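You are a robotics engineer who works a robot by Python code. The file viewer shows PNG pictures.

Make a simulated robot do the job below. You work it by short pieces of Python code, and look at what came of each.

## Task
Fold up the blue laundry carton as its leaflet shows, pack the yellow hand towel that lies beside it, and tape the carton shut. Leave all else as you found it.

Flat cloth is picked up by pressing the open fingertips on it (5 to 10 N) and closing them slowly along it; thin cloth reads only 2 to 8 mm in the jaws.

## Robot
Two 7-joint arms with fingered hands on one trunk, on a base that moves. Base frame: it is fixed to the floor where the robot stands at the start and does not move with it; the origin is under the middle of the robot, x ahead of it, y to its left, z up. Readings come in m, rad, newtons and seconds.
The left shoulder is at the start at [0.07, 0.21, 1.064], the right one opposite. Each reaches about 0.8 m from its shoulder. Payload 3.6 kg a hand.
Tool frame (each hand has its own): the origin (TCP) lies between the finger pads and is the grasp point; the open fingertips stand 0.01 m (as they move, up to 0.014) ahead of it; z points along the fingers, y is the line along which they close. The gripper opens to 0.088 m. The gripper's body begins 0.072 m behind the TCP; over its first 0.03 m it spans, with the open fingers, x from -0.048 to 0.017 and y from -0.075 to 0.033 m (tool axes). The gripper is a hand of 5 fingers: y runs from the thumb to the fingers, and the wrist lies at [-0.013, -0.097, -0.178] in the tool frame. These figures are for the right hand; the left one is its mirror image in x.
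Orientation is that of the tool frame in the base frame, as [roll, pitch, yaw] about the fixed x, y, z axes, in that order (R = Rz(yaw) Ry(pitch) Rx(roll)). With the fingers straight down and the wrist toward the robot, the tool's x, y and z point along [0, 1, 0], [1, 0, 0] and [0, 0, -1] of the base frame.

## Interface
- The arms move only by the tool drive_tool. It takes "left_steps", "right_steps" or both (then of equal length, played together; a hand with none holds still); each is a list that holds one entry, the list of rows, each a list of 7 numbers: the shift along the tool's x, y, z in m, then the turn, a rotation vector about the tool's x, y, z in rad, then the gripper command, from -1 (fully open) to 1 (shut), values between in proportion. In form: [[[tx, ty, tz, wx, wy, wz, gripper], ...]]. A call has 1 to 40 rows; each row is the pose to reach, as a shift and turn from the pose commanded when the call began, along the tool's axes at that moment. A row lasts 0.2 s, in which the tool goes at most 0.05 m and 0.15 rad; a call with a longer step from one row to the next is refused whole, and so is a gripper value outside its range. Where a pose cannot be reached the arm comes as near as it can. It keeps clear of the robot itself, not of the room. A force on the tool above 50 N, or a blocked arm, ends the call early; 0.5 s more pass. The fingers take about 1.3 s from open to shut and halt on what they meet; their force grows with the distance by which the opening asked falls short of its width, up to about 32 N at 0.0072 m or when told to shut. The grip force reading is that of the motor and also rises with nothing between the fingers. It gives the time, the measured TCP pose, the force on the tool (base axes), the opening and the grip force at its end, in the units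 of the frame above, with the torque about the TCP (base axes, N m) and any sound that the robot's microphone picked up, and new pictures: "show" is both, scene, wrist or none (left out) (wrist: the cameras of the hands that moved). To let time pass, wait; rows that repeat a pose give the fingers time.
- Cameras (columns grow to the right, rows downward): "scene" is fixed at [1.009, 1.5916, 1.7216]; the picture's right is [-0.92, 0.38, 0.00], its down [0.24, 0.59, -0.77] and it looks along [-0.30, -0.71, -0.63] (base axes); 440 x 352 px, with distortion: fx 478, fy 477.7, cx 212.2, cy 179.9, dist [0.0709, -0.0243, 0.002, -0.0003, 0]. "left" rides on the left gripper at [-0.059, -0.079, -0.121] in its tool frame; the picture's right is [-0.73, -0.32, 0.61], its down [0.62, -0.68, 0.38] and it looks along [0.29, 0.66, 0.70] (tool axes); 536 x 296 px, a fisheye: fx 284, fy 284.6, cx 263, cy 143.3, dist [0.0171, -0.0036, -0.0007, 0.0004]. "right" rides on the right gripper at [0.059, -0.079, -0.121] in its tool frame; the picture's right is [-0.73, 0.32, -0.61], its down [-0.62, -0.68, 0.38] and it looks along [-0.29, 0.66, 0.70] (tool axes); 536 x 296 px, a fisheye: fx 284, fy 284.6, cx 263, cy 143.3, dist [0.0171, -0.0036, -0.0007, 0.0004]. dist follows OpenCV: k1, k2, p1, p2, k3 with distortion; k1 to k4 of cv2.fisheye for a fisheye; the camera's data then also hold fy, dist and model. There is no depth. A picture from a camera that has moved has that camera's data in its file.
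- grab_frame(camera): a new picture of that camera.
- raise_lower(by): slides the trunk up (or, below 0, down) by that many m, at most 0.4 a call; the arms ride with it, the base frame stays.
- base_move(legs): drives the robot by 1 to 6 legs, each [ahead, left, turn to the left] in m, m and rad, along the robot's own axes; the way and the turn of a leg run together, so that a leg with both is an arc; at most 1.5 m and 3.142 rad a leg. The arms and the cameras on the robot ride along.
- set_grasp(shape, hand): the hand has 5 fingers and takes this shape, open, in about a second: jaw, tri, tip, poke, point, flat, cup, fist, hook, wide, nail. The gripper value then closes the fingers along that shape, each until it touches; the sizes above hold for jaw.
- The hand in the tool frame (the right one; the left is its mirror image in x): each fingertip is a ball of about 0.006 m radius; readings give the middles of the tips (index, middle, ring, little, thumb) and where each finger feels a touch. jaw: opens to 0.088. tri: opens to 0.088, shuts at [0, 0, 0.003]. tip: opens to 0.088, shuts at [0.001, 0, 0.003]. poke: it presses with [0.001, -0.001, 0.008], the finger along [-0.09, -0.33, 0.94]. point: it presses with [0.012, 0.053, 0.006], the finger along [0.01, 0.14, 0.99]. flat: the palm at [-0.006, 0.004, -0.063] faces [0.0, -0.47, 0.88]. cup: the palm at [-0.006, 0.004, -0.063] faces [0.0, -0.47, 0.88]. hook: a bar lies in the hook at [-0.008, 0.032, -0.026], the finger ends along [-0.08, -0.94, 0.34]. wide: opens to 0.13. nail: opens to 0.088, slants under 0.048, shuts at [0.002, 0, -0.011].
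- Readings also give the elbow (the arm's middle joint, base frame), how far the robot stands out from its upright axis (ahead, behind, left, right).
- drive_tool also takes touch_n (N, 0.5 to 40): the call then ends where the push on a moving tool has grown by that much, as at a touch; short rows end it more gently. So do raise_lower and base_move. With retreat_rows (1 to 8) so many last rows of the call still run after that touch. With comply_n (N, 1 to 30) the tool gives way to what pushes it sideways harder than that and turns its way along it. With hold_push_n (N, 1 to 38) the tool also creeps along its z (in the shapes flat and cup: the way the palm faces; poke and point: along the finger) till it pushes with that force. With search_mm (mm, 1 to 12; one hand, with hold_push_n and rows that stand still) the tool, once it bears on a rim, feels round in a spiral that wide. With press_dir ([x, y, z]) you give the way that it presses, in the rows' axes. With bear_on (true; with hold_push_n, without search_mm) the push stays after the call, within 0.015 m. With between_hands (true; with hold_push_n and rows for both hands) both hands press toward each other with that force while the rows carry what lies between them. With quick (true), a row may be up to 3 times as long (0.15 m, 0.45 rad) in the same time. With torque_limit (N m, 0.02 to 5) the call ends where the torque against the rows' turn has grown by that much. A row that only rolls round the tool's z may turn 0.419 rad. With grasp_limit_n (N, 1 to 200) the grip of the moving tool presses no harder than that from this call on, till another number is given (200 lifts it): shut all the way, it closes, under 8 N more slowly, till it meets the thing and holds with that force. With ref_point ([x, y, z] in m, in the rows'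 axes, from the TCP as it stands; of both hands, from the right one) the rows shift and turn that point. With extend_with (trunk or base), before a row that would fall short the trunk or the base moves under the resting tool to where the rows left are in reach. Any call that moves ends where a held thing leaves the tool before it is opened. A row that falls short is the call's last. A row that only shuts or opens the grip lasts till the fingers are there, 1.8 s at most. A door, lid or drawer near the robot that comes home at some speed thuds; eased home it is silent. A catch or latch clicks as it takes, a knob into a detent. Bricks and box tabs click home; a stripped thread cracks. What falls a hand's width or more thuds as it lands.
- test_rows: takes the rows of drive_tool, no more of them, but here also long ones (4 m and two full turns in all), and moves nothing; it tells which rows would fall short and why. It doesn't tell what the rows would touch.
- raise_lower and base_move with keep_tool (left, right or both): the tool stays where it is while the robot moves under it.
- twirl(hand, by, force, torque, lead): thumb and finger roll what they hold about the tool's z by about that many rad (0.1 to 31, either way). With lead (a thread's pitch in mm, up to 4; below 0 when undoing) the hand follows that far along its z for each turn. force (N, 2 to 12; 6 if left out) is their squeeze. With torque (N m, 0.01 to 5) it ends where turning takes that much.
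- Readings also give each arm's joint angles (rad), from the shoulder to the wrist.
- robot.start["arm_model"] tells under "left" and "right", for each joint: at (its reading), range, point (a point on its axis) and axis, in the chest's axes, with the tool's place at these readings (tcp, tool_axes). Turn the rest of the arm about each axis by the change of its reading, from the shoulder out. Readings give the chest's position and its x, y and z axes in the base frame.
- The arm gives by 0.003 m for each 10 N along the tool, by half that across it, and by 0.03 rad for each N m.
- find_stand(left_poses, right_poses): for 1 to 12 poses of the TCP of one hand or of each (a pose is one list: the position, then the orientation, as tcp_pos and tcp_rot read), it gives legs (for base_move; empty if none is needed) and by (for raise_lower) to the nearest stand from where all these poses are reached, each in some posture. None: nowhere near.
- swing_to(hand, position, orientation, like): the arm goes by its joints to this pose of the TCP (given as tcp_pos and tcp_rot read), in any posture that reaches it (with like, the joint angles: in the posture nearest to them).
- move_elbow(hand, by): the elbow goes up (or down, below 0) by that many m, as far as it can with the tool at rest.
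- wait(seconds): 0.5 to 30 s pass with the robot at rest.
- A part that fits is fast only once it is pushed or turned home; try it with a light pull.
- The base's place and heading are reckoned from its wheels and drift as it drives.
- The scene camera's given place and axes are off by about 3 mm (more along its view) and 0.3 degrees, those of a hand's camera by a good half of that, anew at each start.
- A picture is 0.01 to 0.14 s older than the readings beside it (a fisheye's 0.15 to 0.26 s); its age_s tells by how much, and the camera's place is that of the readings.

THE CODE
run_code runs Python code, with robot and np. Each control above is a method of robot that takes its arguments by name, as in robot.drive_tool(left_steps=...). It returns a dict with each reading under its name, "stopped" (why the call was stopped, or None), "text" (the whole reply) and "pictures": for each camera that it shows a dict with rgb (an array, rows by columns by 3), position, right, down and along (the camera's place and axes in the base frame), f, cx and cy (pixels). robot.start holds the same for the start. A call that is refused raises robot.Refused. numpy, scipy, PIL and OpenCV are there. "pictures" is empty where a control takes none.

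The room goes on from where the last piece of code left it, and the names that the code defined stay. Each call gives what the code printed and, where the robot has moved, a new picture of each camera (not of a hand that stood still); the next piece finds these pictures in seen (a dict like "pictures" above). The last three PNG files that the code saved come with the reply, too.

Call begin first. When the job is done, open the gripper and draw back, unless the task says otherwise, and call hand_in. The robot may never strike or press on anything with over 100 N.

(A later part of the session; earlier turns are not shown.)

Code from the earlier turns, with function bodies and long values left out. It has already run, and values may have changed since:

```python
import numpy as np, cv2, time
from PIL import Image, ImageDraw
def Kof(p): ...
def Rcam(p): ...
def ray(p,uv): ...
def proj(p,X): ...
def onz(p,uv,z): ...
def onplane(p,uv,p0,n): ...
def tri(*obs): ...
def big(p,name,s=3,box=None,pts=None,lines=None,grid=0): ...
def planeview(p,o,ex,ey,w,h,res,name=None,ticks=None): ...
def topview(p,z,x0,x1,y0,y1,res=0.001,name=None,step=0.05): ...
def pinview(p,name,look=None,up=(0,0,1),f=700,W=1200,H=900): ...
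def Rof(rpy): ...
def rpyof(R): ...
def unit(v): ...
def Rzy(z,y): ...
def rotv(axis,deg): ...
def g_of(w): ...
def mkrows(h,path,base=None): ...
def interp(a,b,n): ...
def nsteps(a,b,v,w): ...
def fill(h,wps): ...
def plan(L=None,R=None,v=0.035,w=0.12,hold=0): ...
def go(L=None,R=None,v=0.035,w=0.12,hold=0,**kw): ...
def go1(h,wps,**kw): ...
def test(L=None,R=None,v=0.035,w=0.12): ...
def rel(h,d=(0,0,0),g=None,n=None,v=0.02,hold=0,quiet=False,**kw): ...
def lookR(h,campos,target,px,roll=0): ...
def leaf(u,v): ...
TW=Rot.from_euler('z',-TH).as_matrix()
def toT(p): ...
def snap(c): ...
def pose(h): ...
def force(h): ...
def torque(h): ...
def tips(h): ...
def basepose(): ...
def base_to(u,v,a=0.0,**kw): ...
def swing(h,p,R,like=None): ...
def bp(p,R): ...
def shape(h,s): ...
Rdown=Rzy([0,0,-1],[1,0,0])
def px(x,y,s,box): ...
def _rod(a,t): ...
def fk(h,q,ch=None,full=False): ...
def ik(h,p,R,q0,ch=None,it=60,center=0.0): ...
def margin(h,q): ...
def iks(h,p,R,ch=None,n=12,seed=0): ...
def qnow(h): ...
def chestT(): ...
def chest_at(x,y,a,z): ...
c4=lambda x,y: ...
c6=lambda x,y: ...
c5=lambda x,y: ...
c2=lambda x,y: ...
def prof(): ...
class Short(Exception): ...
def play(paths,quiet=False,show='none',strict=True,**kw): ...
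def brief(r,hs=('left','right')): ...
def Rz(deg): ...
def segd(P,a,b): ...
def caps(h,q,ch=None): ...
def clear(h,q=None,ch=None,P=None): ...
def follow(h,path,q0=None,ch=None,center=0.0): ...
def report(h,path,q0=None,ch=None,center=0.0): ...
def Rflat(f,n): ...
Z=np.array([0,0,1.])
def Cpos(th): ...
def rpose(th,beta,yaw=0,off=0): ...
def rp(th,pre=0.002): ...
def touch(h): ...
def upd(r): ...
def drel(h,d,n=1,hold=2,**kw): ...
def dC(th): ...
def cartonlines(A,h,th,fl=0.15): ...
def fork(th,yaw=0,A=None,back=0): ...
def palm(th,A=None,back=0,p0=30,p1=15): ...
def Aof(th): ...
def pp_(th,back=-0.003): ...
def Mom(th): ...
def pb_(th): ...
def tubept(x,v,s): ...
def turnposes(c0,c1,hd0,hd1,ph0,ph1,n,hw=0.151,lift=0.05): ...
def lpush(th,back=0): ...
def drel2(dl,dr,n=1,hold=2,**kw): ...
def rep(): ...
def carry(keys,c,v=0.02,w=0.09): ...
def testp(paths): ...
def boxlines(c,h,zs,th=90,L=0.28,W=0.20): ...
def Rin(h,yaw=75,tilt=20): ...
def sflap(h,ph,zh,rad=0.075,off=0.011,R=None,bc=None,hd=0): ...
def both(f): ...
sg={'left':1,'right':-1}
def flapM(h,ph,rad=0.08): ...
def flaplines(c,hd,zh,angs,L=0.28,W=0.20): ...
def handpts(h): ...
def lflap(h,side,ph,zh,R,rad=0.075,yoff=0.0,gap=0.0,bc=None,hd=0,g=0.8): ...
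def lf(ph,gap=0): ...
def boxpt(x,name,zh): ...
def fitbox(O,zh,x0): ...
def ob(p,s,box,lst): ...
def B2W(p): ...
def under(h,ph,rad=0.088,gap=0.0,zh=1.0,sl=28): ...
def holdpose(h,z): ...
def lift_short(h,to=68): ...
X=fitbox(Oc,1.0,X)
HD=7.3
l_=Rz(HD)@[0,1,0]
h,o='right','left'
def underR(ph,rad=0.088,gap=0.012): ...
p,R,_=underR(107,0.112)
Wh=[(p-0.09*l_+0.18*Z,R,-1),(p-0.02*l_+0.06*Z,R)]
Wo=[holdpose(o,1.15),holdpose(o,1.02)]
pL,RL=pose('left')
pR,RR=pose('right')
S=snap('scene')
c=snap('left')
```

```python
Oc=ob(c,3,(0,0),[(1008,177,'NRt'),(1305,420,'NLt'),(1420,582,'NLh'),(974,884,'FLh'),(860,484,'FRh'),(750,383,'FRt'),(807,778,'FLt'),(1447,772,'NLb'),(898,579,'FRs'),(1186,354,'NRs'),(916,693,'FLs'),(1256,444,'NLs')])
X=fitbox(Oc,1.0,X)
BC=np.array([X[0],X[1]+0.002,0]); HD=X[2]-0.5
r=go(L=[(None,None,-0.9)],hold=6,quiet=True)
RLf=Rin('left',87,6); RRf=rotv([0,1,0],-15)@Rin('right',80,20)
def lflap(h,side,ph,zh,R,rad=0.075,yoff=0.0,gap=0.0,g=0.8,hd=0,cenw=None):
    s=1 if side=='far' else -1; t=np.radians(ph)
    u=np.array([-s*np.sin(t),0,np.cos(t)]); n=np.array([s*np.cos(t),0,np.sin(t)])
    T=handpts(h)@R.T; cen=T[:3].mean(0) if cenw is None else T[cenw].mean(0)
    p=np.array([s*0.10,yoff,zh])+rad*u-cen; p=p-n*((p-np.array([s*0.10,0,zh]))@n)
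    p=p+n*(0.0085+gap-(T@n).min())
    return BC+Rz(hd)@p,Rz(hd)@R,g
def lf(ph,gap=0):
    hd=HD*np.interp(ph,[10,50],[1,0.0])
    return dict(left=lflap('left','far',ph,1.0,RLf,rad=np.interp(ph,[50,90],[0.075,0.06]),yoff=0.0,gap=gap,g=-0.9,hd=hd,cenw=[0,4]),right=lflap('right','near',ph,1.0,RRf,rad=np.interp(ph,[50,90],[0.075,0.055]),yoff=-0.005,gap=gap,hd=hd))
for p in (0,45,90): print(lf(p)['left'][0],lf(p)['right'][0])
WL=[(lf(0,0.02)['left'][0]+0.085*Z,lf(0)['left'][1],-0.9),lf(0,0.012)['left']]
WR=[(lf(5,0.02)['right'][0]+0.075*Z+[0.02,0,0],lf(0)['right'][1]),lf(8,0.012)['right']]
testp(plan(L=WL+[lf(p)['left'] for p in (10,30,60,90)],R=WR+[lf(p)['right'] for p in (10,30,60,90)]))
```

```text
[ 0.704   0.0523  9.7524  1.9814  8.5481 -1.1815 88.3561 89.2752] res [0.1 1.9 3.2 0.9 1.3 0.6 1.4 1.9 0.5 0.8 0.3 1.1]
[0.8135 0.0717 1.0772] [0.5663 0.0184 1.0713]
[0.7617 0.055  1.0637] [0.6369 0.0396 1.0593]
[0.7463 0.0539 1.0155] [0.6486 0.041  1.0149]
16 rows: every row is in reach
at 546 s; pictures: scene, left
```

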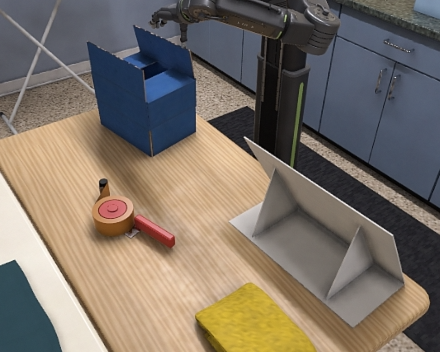

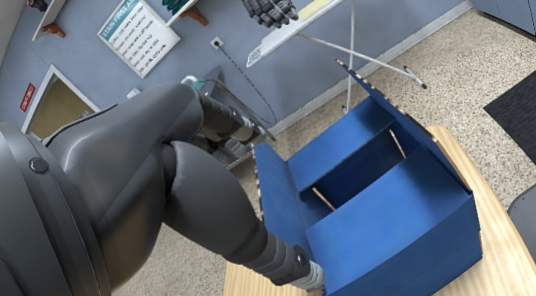

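```python
def lf(ph,gap=0):
    hd=HD*np.interp(ph,[25,60],[1,0.0])
    return dict(left=lflap('left','far',ph,1.0,RLf,rad=np.interp(ph,[40,90],[0.082,0.06]),yoff=0.0,gap=gap,g=-0.9,hd=hd,cenw=[0,4]),right=lflap('right','near',max(ph,8),1.0,RRf,rad=np.interp(ph,[30,60],[0.035,0.055]),yoff=-0.005,gap=gap,hd=hd))
WL=[(lf(0,0.02)['left'][0]+0.085*Z,lf(0)['left'][1],-0.9),lf(0,0.012)['left']]
WR=[(lf(5,0.02)['right'][0]+0.11*Z+[0.015,0,0],lf(0)['right'][1]),lf(8,0.014)['right']]
r=go(L=WL,R=WR)
for a,b in ((0,12),(12,24),(24,36)):
    r=go(L=[lf(p)['left'] for p in np.linspace(a,b,3)],R=[lf(p)['right'] for p in np.linspace(a,b,3)],v=0.005,hold=2,quiet=True); print(b); rep()
big(snap('scene'),'a.png',5,(70,10,220,170),lines=flaplines(BC,HD*0.7,1.0,dict(near=36,far=36)));
```

```text
t=550.4
  L p=[0.8241 0.075  1.0841] y=[ 0.2  -0.97  0.1 ] z=[ 0.01 -0.1  -0.99] F=[ 0.9 -0.2  0.3] w=0.0811 gf=0.0 q=[ 1.5  0.4 -1.4  1.1  1.9 -1.1 -0.8]
  R p=[0.5604 0.0193 1.0371] y=[-0.08  0.92  0.38] z=[ 0.18  0.38 -0.91] F=[-0.7  0.5  0.6] w=0.0089 gf=0.0 q=[ 1.8  1.  -2.2  2.3  1.9 -0.1 -0.9]
12
L [0.8   0.064 1.086] [ 3.  -0.4 -0.2] [[0.798, 0.025, 1.1], [0.785, 0.11, 1.079]] 
 R [0.578 0.019 1.038] [-2.8 -0.7  0. ] [[0.613, 0.028, 1.054]] 
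24
L [0.781 0.068 1.081] [ 5.8  1.4 -0.3] [[0.783, 0.02, 1.082], [0.768, 0.114, 1.07]] 
 R [0.592 0.021 1.036] [-6.5 -0.9  0.6] [[0.626, 0.029, 1.053]] 
36
L [0.767 0.061 1.075] [6.  1.1 2.4] [[0.767, 0.009, 1.075], [0.755, 0.11, 1.063]] 
 R [0.605 0.031 1.038] [-6.4 -1.4  2.4] [[0.633, 0.04, 1.042], [0.644, 0.037, 1.053]]
at 557 s; pictures: scene, right, left, a.png
```

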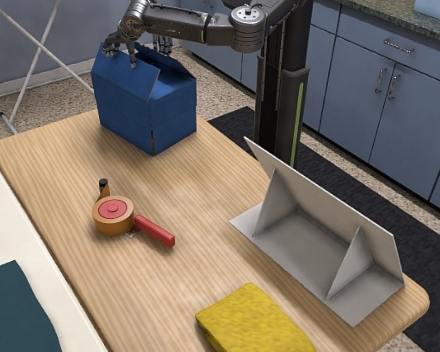

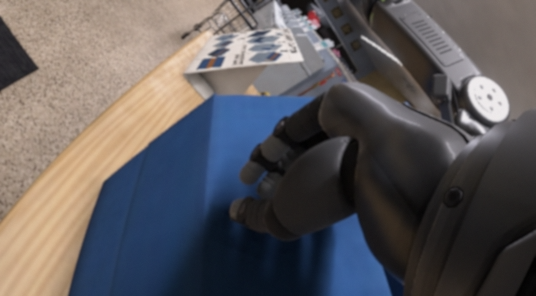

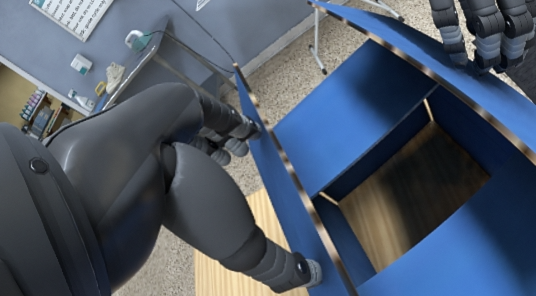

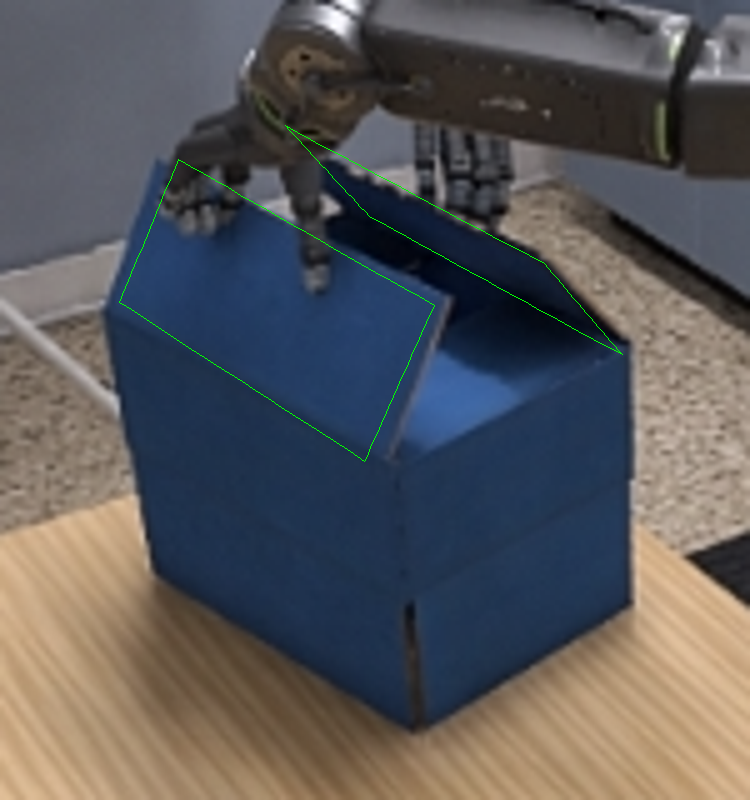

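```python
def lf(ph,gap=0):
    hd=np.interp(ph,[36,50],[6.3,10])
    return dict(left=lflap('left','far',ph,1.0,RLf,rad=np.interp(ph,[40,90],[0.082,0.065]),yoff=0.0,gap=gap,g=-0.9,hd=hd,cenw=[0,4]),right=lflap('right','near',max(ph,8),1.0,RRf,rad=np.interp(ph,[30,60],[0.035,0.058]),yoff=-0.005,gap=gap,hd=hd))
for a,b in ((40,52),(56,68),(72,82),(84,88)):
    r=go(L=[lf(p)['left'] for p in np.linspace(a,b,3)],R=[lf(p)['right'] for p in np.linspace(a,b,3)],v=0.005,hold=2,quiet=True); print(b); rep()
    if max(np.linalg.norm(force(h)) for h in sg)>12: break
big(snap('scene'),'a.png',5,(70,10,220,170),lines=flaplines(BC,HD,1.0,dict(near=88,far=88)));
```

```text
52
L [0.75  0.064 1.06 ] [5.3 0.4 2.3] [[0.739, 0.108, 1.047]] 
 R [0.631 0.027 1.037] [-5.3 -0.2  3.5] [[0.657, 0.038, 1.039]] 
68
L [0.743 0.064 1.038] [ 2.8 -0.5  4.3] [[0.727, 0.109, 1.025]] 
 R [0.645 0.032 1.032] [-3.1 -0.3  5.1] [[0.671, 0.043, 1.035], [0.651, 0.029, 1.023]] 
82
L [0.739 0.063 1.024] [0.5 0.5 2.9] [[0.723, 0.108, 1.012]] 
 R [0.651 0.031 1.02 ] [-2.1  2.8  8.7] [[0.654, 0.019, 1.003]] 
88
L [0.741 0.062 1.015] [-1.4  0.1  3.7] [[0.726, 0.108, 1.003]] 
 R [0.656 0.029 1.018] [-1.4 -1.4 10.7] [[0.657, 0.02, 1.003]]
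at 566 s; pictures: scene, right, left, a.png
```

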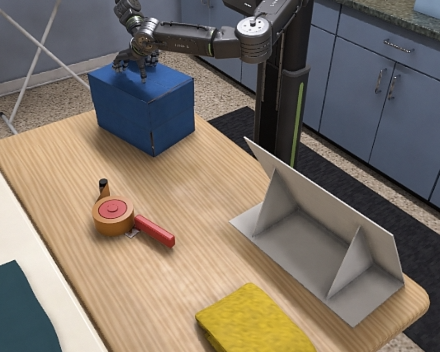

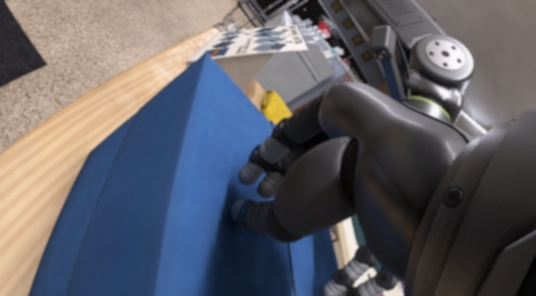

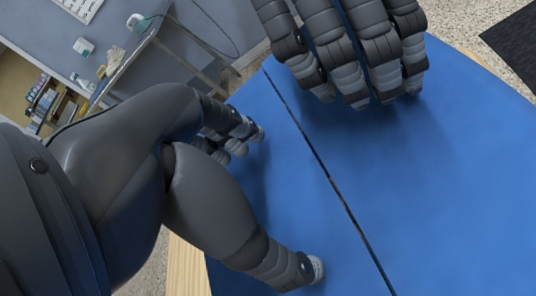

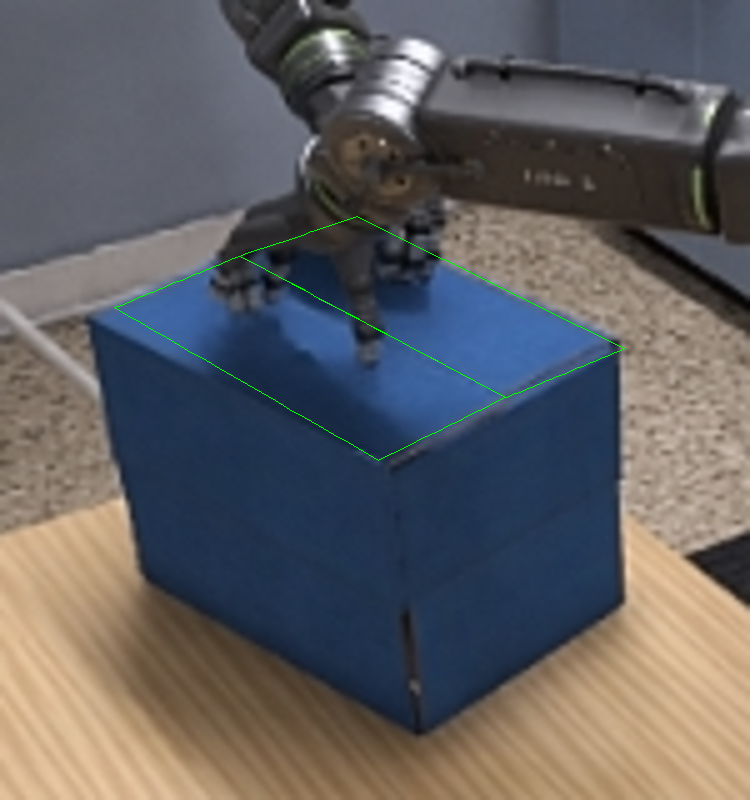

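```python
r=drel2(-0.002*Z,0.001*Z)
for dt in (1,9,20,30):
    r=upd(robot.wait(seconds=dt)); print(r['t'],(TW@np.array(r['left_mean force'])).round(2),(TW@np.array(r['right_mean force'])).round(2))
c=snap('left'); big(c,'b.png',3,grid=10)
for i in range(8):
    r=drel2(0.005*Z,0.005*Z); r=upd(robot.wait(seconds=0.7)); print((TW@np.array(r['left_mean force'])).round(1),(TW@np.array(r['right_mean force'])).round(1),[x for x in touch('left') if x],[x for x in touch('right') if x])
    if not any(touch('left')) and not any(touch('right')): break
```

```text
569.7 [-1.5  -0.14  5.55] [ 1.05 -1.02  8.71]
578.8 [-1.21 -0.06  5.63] [ 0.78 -1.53  7.67]
598.8 [-1.28  0.06  5.55] [ 0.13 -1.84  7.36]
628.8 [-0.6  -0.15  5.63] [ 0.02 -1.34  7.24]
[-0.7 -0.5  2.7] [-0.   0.6  3.1] [[0.728, 0.109, 1.006]] [[0.657, 0.021, 1.008]]
[-0.4  0.   1.8] [-1.1 -0.4  1.9] [[0.728, 0.11, 1.011]] [[0.656, 0.022, 1.01]]
[-0.4 -0.4  2.2] [ 0.  -0.2  0.9] [[0.726, 0.108, 1.013]] [[0.656, 0.022, 1.015]]
[-0.   0.   1.1] [-0.2 -0.3  0. ] [[0.729, 0.108, 1.019]] []
[0.5 0.1 0.1] [ 0.3 -0.1  0.1] [[0.728, 0.109, 1.024]] []
[-0.1 -0.2 -0.1] [-0.2 -0.1 -0.4] [] []
at 640 s; pictures: scene, right, left, b.png
```

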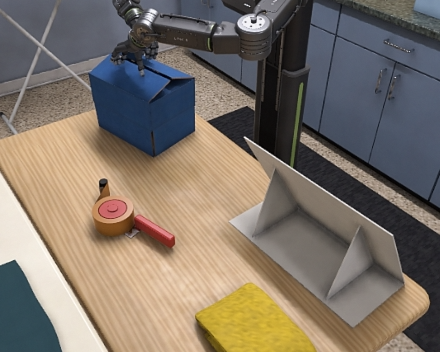

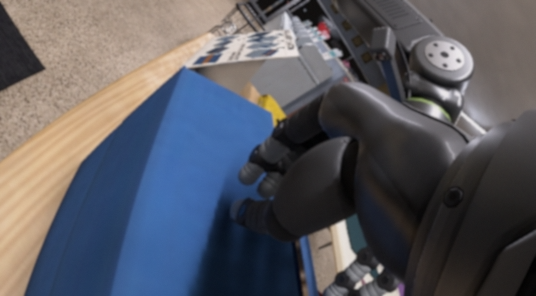

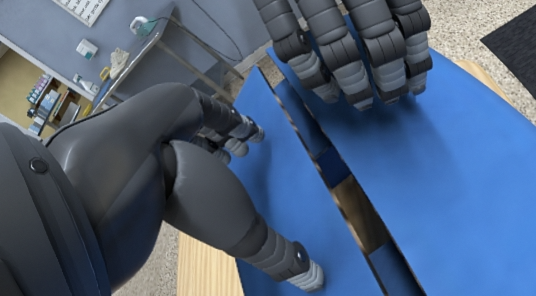

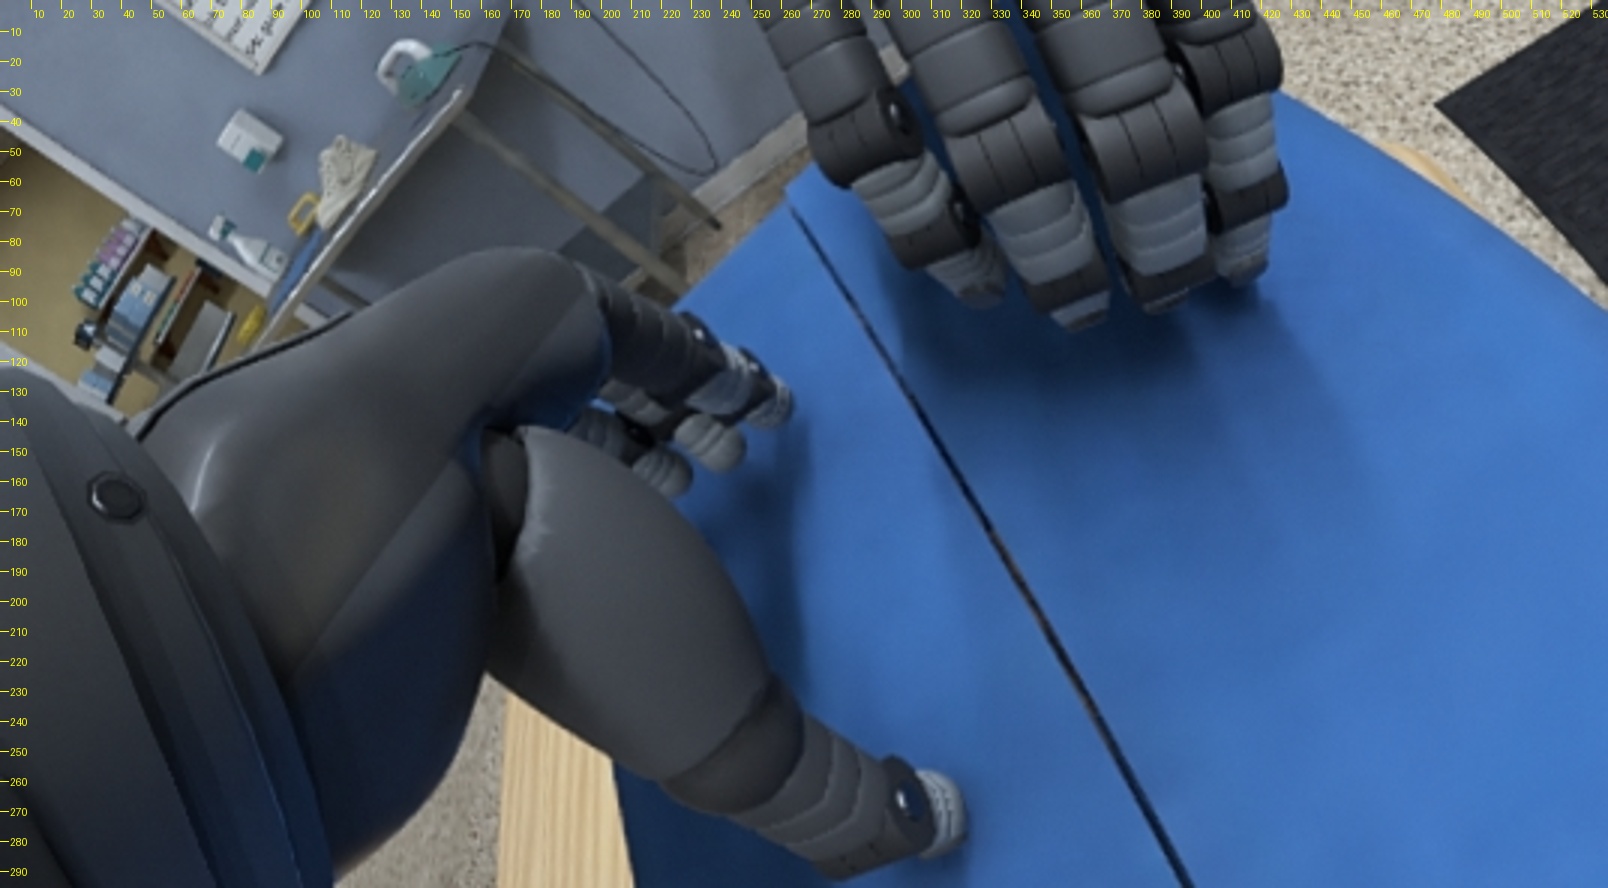

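```python
r=go(L=[(pose('left')[0]+[0,0,0.04],None),([0.70,0.26,1.2],Rin('left',80,20),-0.5)],R=[(pose('right')[0]+[0,0,0.04],None),([0.62,-0.14,1.2],Rin('right'))])
S=snap('scene'); c=snap('left'); d=snap('right')
big(c,'b.png',3,grid=10); big(S,'a.png',5,(70,10,220,170),grid=10);
g1=unit([0.33,-0.94,0]); g2=np.cross(Z,g1)
Rg=Rzy([0,0,-1],g2); pg=np.array([0.955,0.53,0.811])+0.033*g1; print(g2,pg)
for xb,yb,zc in ((0.28,0.12,1.15),(0.30,0.12,1.2),(0.32,0.12,1.2),(0.30,0.18,1.2),(0.30,0.05,1.15),(0.33,0.08,1.2)):
    ch=chest_at(xb,yb,0,zc); print(xb,yb,zc,end=' ')
    report('left',[(pg+[-0.05,0,0.15],Rg),(pg,Rg)],q0=np.array([1.3,0.7,-1.4,1.2,1.2,-0.8,0.8]),ch=ch,center=0.3)
```

```text
t=643.3
  L p=[0.7014 0.2604 1.1984] y=[ 0.17 -0.93  0.34] z=[ 0.   -0.34 -0.94] F=[-0.6 -0.6  0.1] w=0.0656 gf=0.1 q=[ 1.3  1.1 -1.1  1.7  2.3 -1.2 -0.9]
  R p=[ 0.621  -0.1397  1.2001] y=[0.26 0.91 0.33] z=[ 0.    0.34 -0.94] F=[-0.2 -0.7  0.3] w=0.0090 gf=0.1 q=[ 1.8  1.4 -1.6  2.1  2.4 -1.  -0.8]
[ 0.9435  0.3312 -0.    ] [0.9659 0.4989 0.811 ]
0.28 0.12 1.15 left maxerr 0.000 0.000 minmargin 0.31 leaf 0.027 qend [ 1.19  0.71 -1.39  0.93  0.94 -0.82  0.77]
0.3 0.12 1.2 left maxerr 0.000 0.000 minmargin 0.36 leaf 0.026 qend [ 1.06  0.71 -1.34  0.94  0.84 -0.75  0.83]
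0.32 0.12 1.2 left maxerr 0.000 0.000 minmargin 0.34 leaf 0.014 qend [ 1.04  0.79 -1.36  1.09  0.79 -0.78  0.92]
0.3 0.18 1.2 left maxerr 0.000 0.000 minmargin 0.29 leaf -0.004 qend [ 1.09  0.66 -1.41  1.05  0.74 -0.84  1.03]
0.3 0.05 1.15 left maxerr 0.000 0.000 minmargin 0.36 leaf 0.054 qend [ 1.15  0.81 -1.32  0.88  1.05 -0.76  0.57]
0.33 0.08 1.2 left maxerr 0.000 0.000 minmargin 0.39 leaf 0.031 qend [ 1.02  0.85 -1.32  1.06  0.86 -0.73  0.81]
at 643 s; pictures: scene, right, left, b.png, a.png
```

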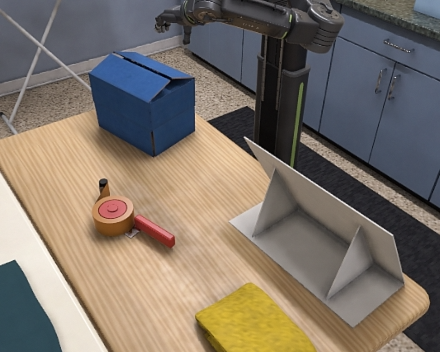

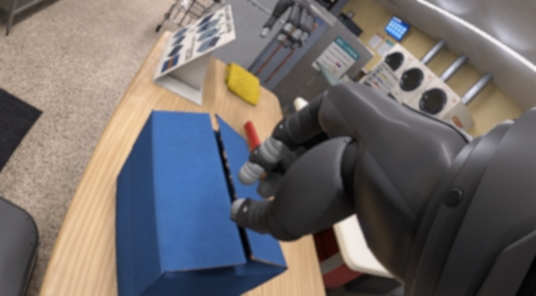

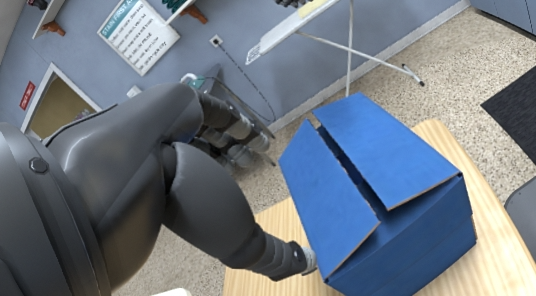

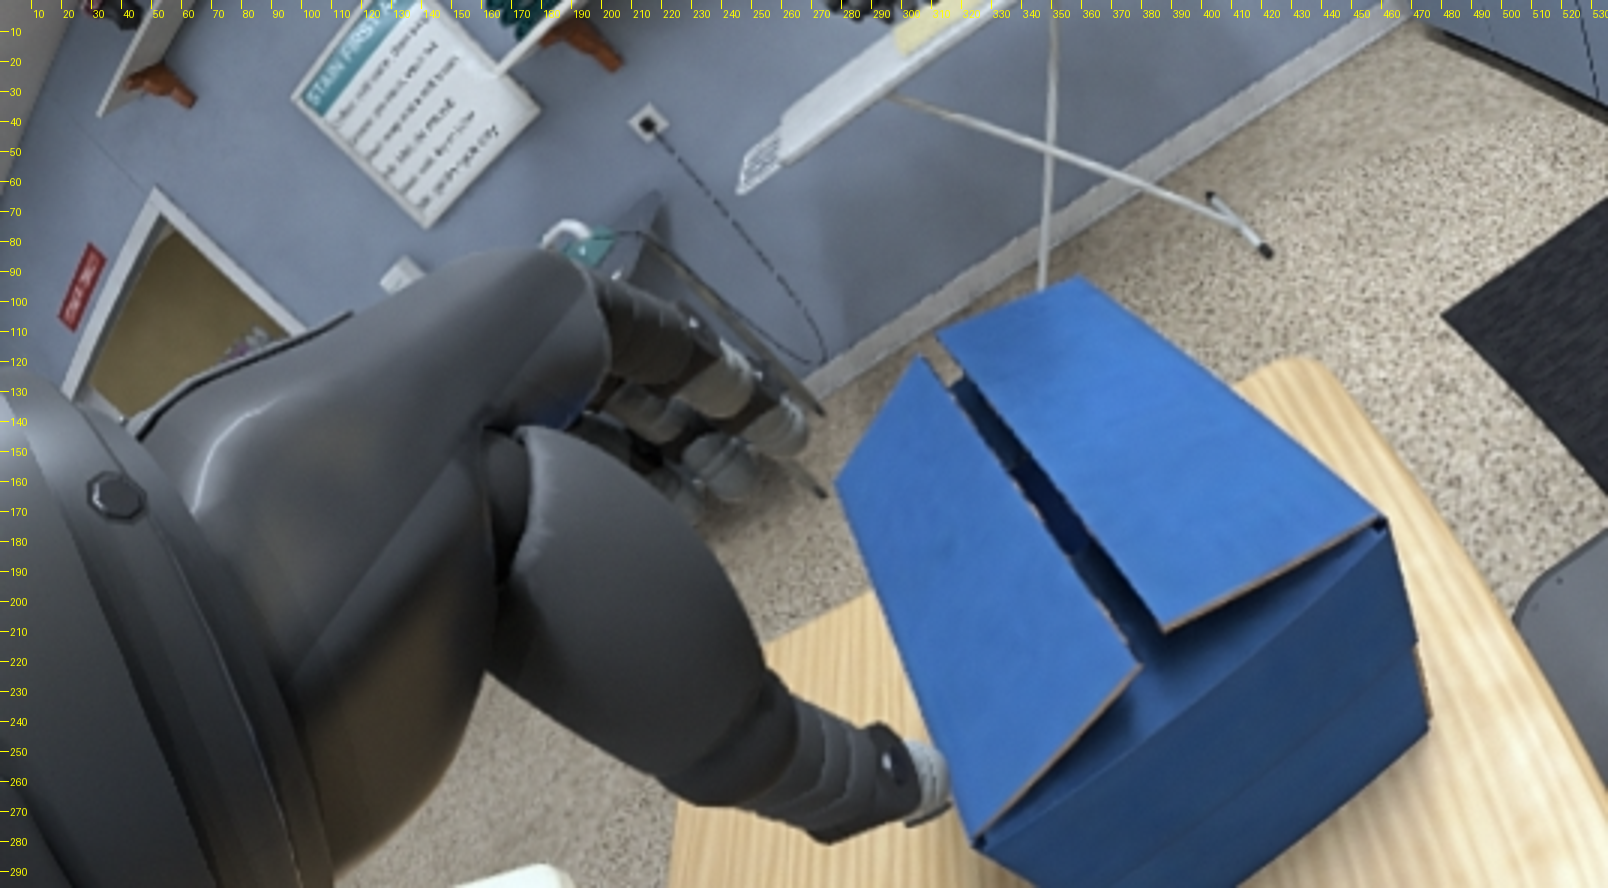

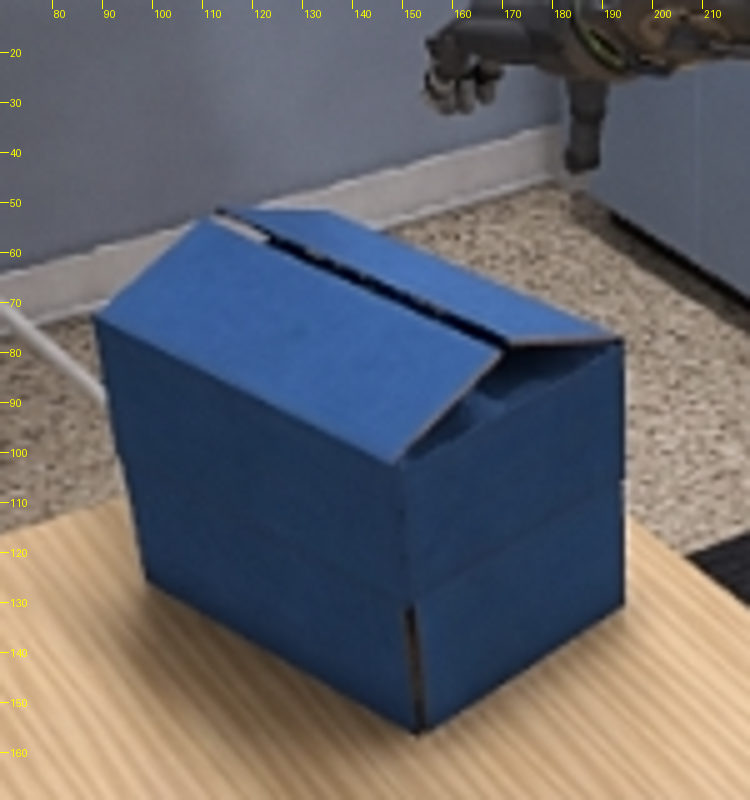

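```python
Oc=ob(c,3,(0,0),[(935,334,'NRt'),(1165,630,'NLt'),(1388,521,'NLh'),(975,847,'FLh'),(835,484,'FRh'),(919,355,'FRt'),(1140,665,'FLt'),(1428,728,'NLb'),(1079,278,'NRh')])
X=fitbox(Oc,1.001,X)
Os=ob(S,5,(70,10),[(207,217,'FRt'),(502,352,'FLt'),(217,210,'NRt'),(510,343,'NLt'),(624,341,'NLh'),(402,464,'FLh'),(417,736,'FLb'),(624,603,'NLb'),(147,579,'FRb'),(95,316,'FRh')])
fitbox(Os,1.001,X)
r=go(L=[([0.68,0.36,1.2],Rdown,-0.4)],R=[([0.58,-0.25,1.2],Rz(30)@Rdown)])
r=upd(robot.raise_lower(by=-0.08))
r=base_to(0.30,0.06); print(chestT()[0],clear('left'))
```

```text
[ 0.7115  0.0549 13.6589  1.4917 68.0925 68.8325 88.3561 89.2752] res [0.6 0.8 1.8 1.3 0.8 0.5 0.4 1.9 0.9]
[ 0.7099  0.0532 13.2871  1.7785 69.5379 68.8028 88.3561 89.2752] res [0.5 0.4 0.4 0.4 0.6 1.2 1.1 0.9 0.3 0.5]
t=646.3
  L p=[0.6781 0.3601 1.2012] y=[ 1.    0.01 -0.  ] z=[-0.  0. -1.] F=[0.2 0.2 1.1] w=0.0620 gf=0.1 q=[ 1.7  1.3 -1.3  2.1  1.3 -1.4  0.8]
  R p=[ 0.5769 -0.2471  1.201 ] y=[ 0.87  0.5  -0.  ] z=[ 0.   -0.01 -1.  ] F=[ 0.1 -0.4  0.8] w=0.0090 gf=0.1 q=[ 2.   1.7 -1.5  2.3  1.7 -1.3  0.2]
t=650.0
  L p=[0.7974 0.3649 1.1224] y=[1. 0. 0.] z=[ 0.  0. -1.] F=[ 0.  -0.4  0.9] w=0.0620 gf=0.0 q=[ 1.7  1.3 -1.3  2.1  1.3 -1.4  0.8]
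  R p=[ 0.6945 -0.2418  1.1214] y=[0.87 0.5  0.  ] z=[ 0.  0. -1.] F=[ 0.7 -0.6 -0.2] w=0.0090 gf=0.0 q=[ 2.   1.6 -1.5  2.3  1.7 -1.3  0.2]
base [0.3039 0.0587 0.    ]
[0.3265 0.0675 1.1967] 0.2
at 650 s; pictures: scene, right, left
```

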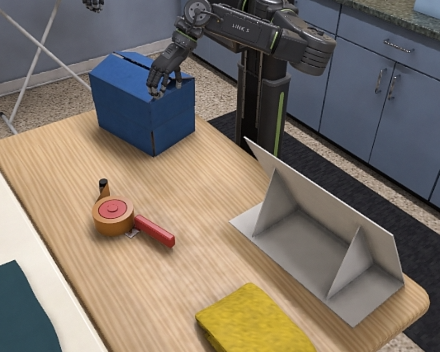

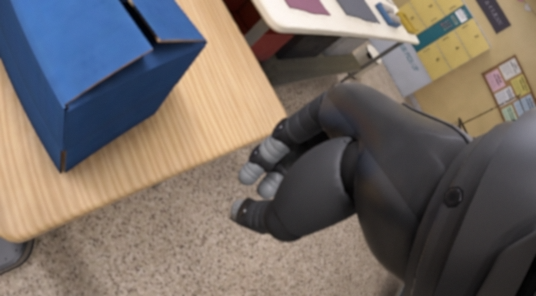

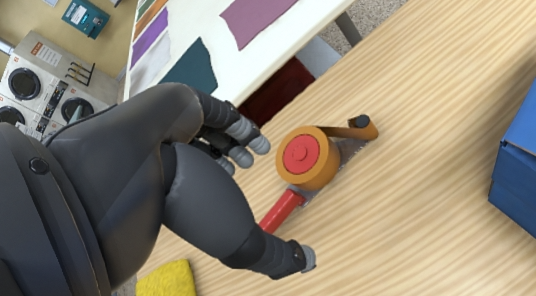

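```python
p1,R1=lookR('left',np.array([0.86,0.42,1.13]),np.array([0.97,0.47,0.83]),(395,130),30)
p2,R2=lookR('left',np.array([0.79,0.46,1.02]),np.array([0.97,0.47,0.83]),(395,130),20)
print(p1,R1.T,p2,R2.T)
pl=plan(L=[(p1,R1,-1),(p2,R2)]); report('left',pl['left']); testp(pl)
```

```text
[0.8779 0.5083 1.0025] [[-0.5608  0.8273  0.0314]
 [ 0.82    0.5603 -0.1166]
 [-0.114  -0.0396 -0.9927]] [0.8726 0.5368 0.9121] [[-0.3425  0.9276 -0.1489]
 [ 0.9027  0.3688  0.2217]
 [ 0.2605 -0.0585 -0.9637]]
left maxerr 0.000 0.000 minmargin 0.03 leaf -0.001 qend [ 1.21  1.35 -1.56  1.61  0.69 -0.55  1.24]
10 rows: every row is in reach
at 650 s; pictures: scene
```

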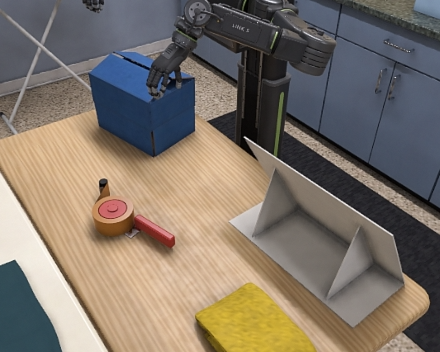

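```python
p2,R2=lookR('left',np.array([0.82,0.33,1.02]),np.array([0.97,0.47,0.83]),(395,130),20)
pl=plan(L=[(p1,R1,-1),(p2,R2)]); report('left',pl['left']); print(p2,R2.T)
r=go(L=[(p1,R1,-1)]); print(clear('left')); G3=snap('left')
r=go(L=[(p2,R2,-1)]); print(clear('left')); G4=snap('left')
big(G3,'a.png',5,(250,0,536,280),grid=10); big(G4,'b.png',5,(250,0,536,280),grid=10);
```

```text
left maxerr 0.000 0.000 minmargin 0.03 leaf 0.095 qend [ 1.89  0.92 -2.46  1.92  0.63 -1.38  2.46]
[0.8392 0.4465 0.918 ] [[-0.8498  0.4998 -0.1673]
 [ 0.4448  0.8505  0.2807]
 [ 0.2826  0.1642 -0.9451]]
t=652.5
  L p=[0.8781 0.5073 1.0017] y=[ 0.82  0.56 -0.12] z=[-0.12 -0.04 -0.99] F=[ 0.1 -0.4 -0.4] w=0.0878 gf=0.0 q=[ 1.5  1.1 -1.5  1.5  1.1 -1.3  1. ]
0.099
t=654.3
  L p=[0.8394 0.4475 0.9204] y=[0.45 0.85 0.28] z=[ 0.28  0.16 -0.95] F=[0.4 0.  0.5] w=0.0878 gf=0.1 q=[ 1.8  1.  -2.4  1.9  0.6 -1.4  2.4]
0.128
at 654 s; pictures: scene, left, a.png, b.png
```

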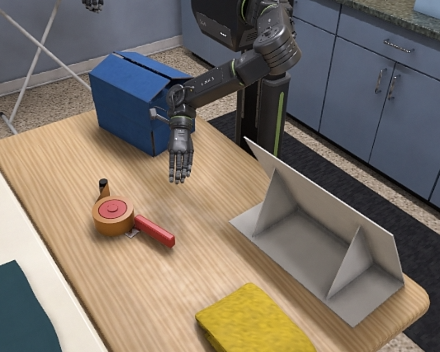

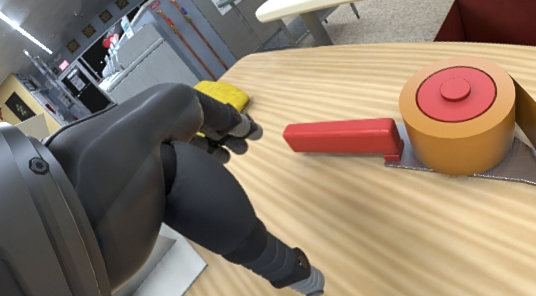

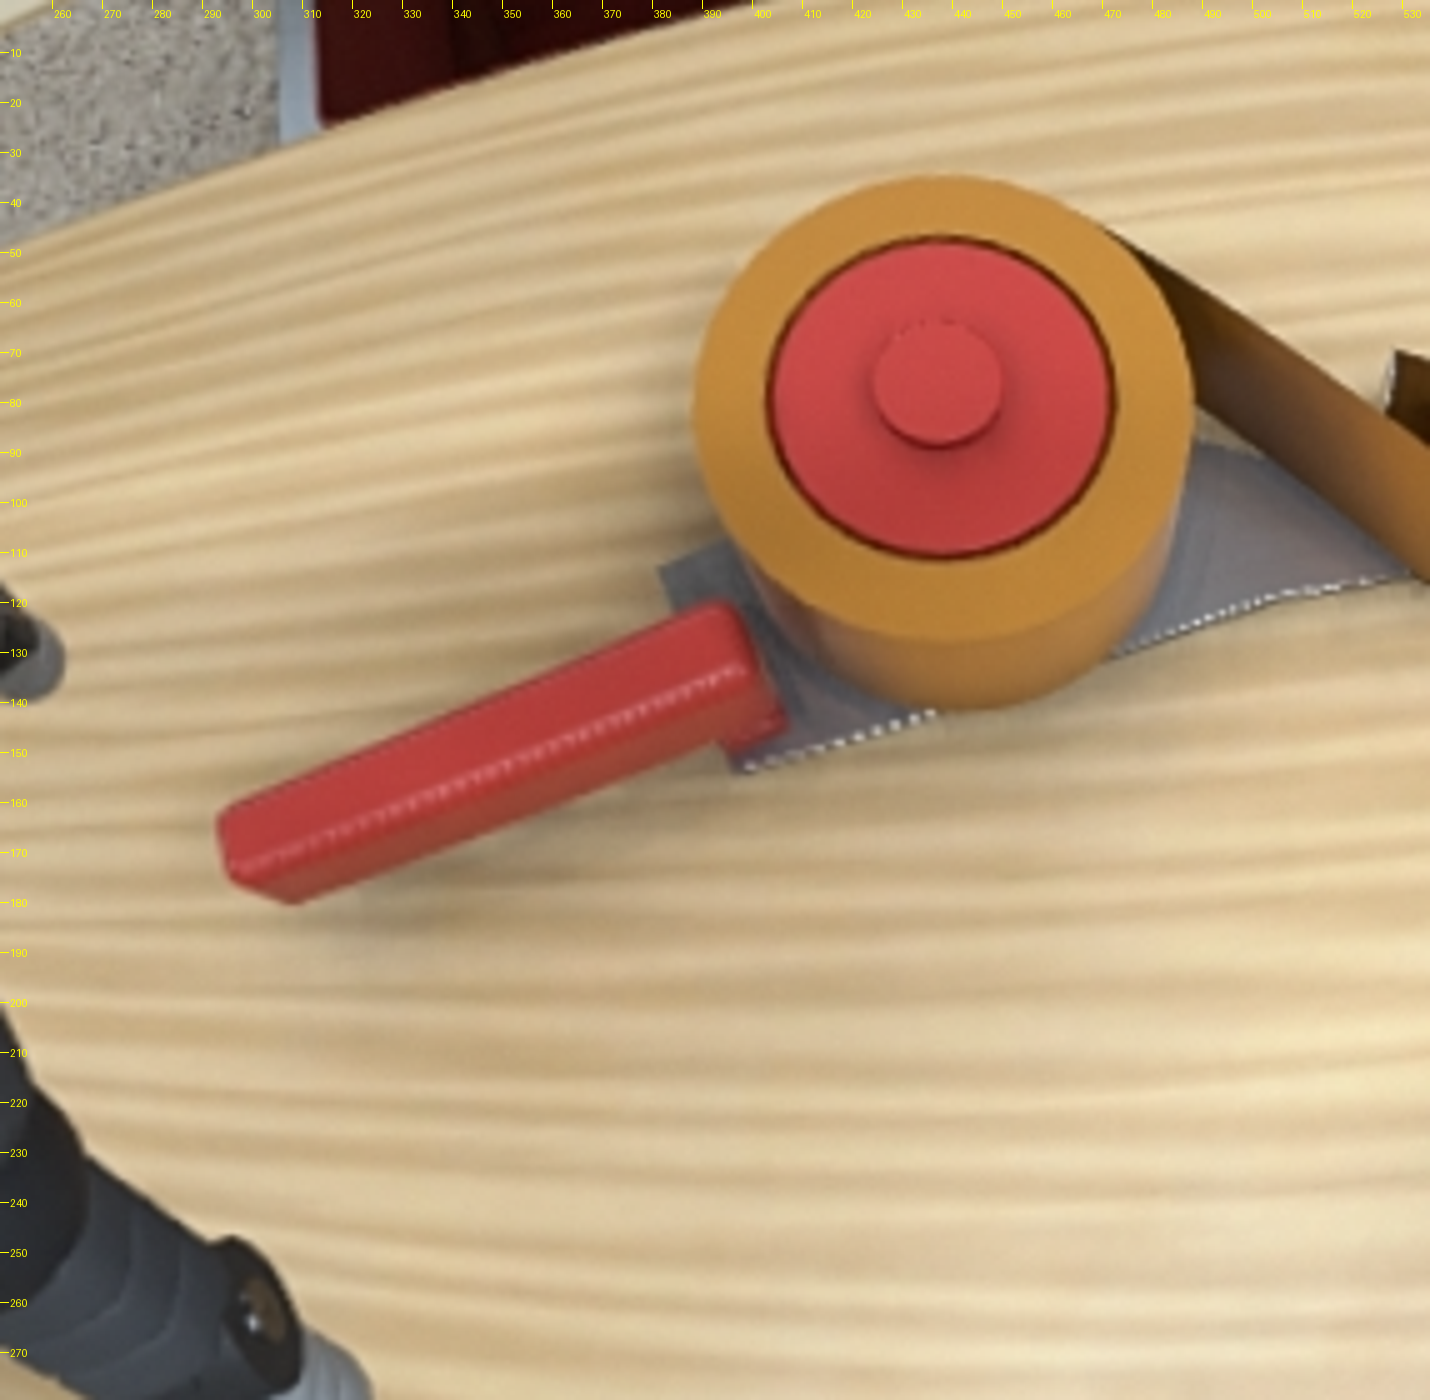

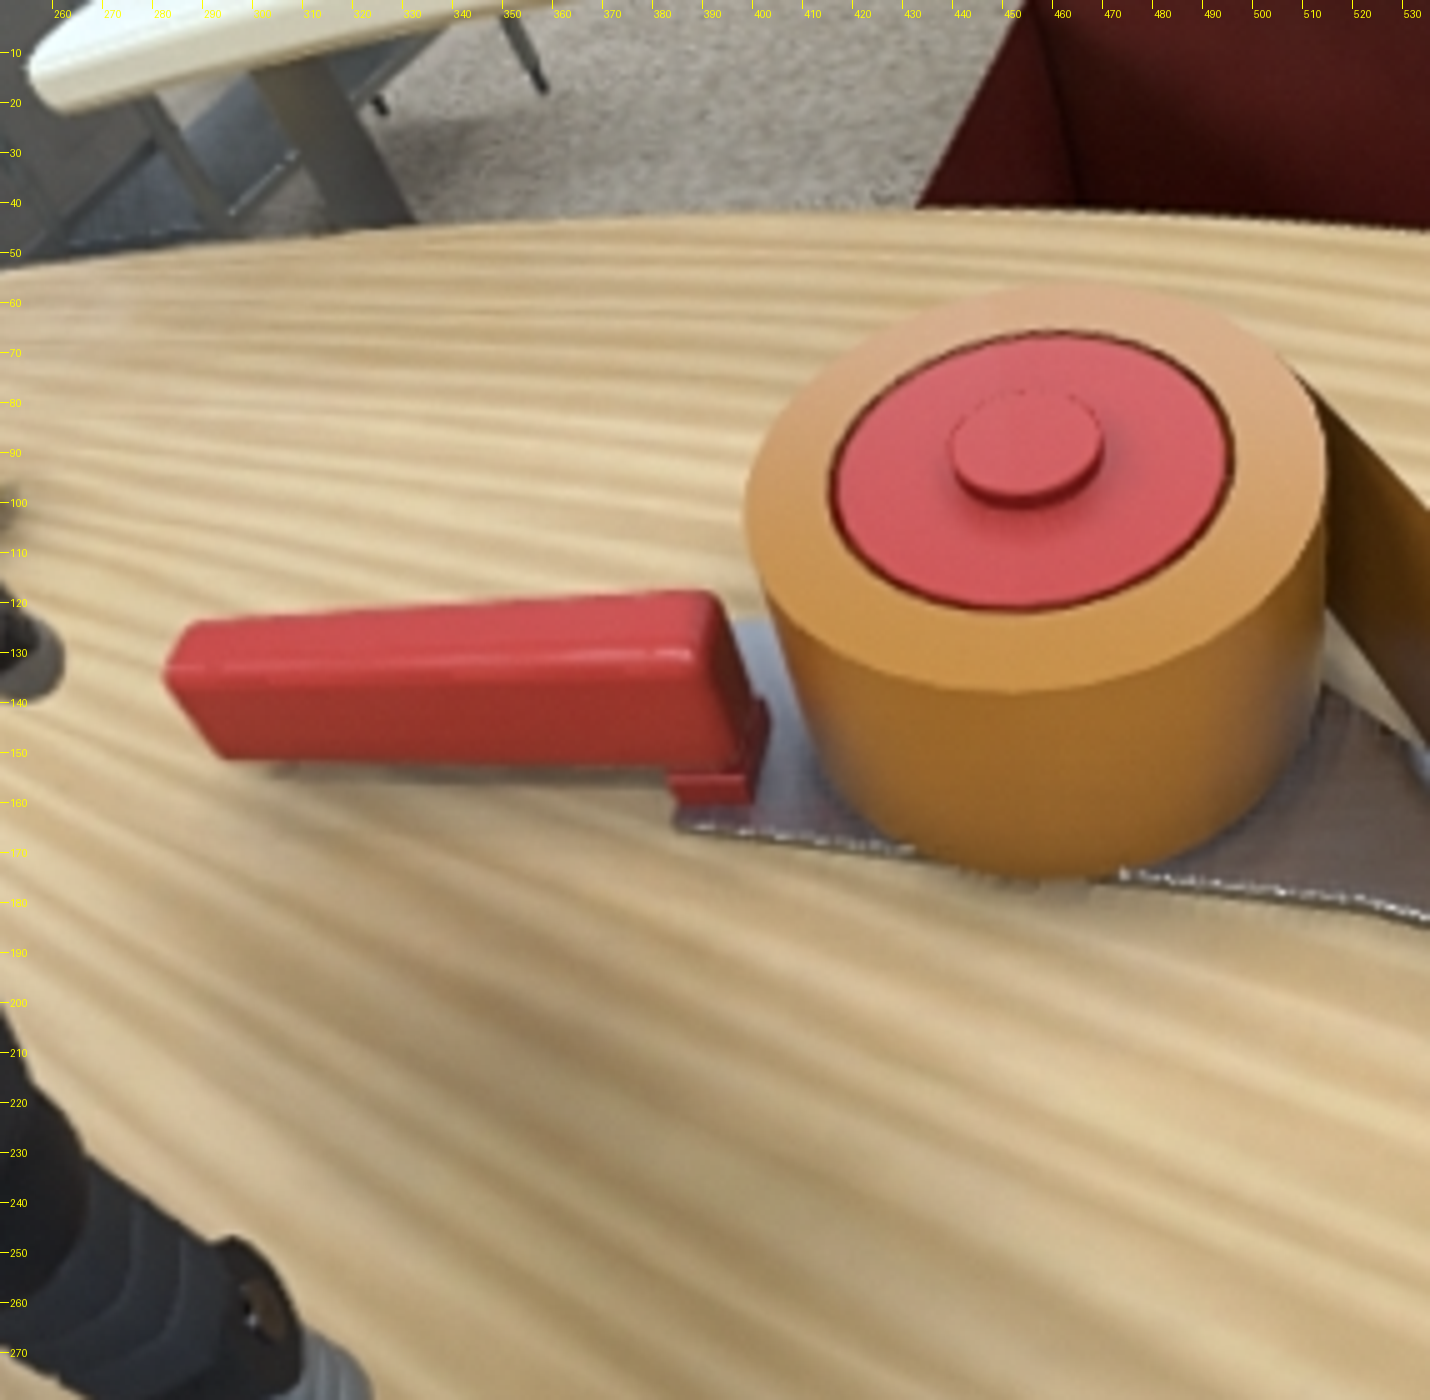

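```python
for nm,a,b in [('hub',(937,380),(1026,443)),('h end near top',(229,873),(166,676)),('h end far top',(218,815),(194,622)),('h end near bot',(294,904),(222,758)),('h front near top',(752,665),(708,657)),('h front far top',(725,600),(708,592)),('plate',(735,774),(674,829)),('post',(789,727),(753,804))]:
    print(nm,tri((G3,px(*a,5,(250,0))),(G4,px(*b,5,(250,0)))))
a=topview(G3,0.846,0.88,1.08,0.30,0.64,0.0003,None,0.02); b=topview(G4,0.846,0.88,1.08,0.30,0.64,0.0003,None,0.02)
Image.fromarray(np.vstack([np.array(a),np.array(b)])).save('a.png')
```

```text
hub (array([1.0061, 0.4147, 0.8615]), [2.6, 3.0])
h end near top (array([0.9233, 0.5849, 0.8451]), [2.3, 2.4])
h end far top (array([0.9373, 0.5869, 0.8478]), [1.9, 1.9])
h end near bot (array([0.9201, 0.5798, 0.8212]), [2.0, 2.2])
h front near top (array([0.9583, 0.4617, 0.8457]), [1.9, 2.2])
h front far top (array([0.9707, 0.4662, 0.8497]), [2.9, 3.2])
plate (array([0.9456, 0.4734, 0.8078]), [2.3, 2.7])
post (array([0.9547, 0.4597, 0.8097]), [2.1, 2.5])
at 654 s; pictures: a.png
```

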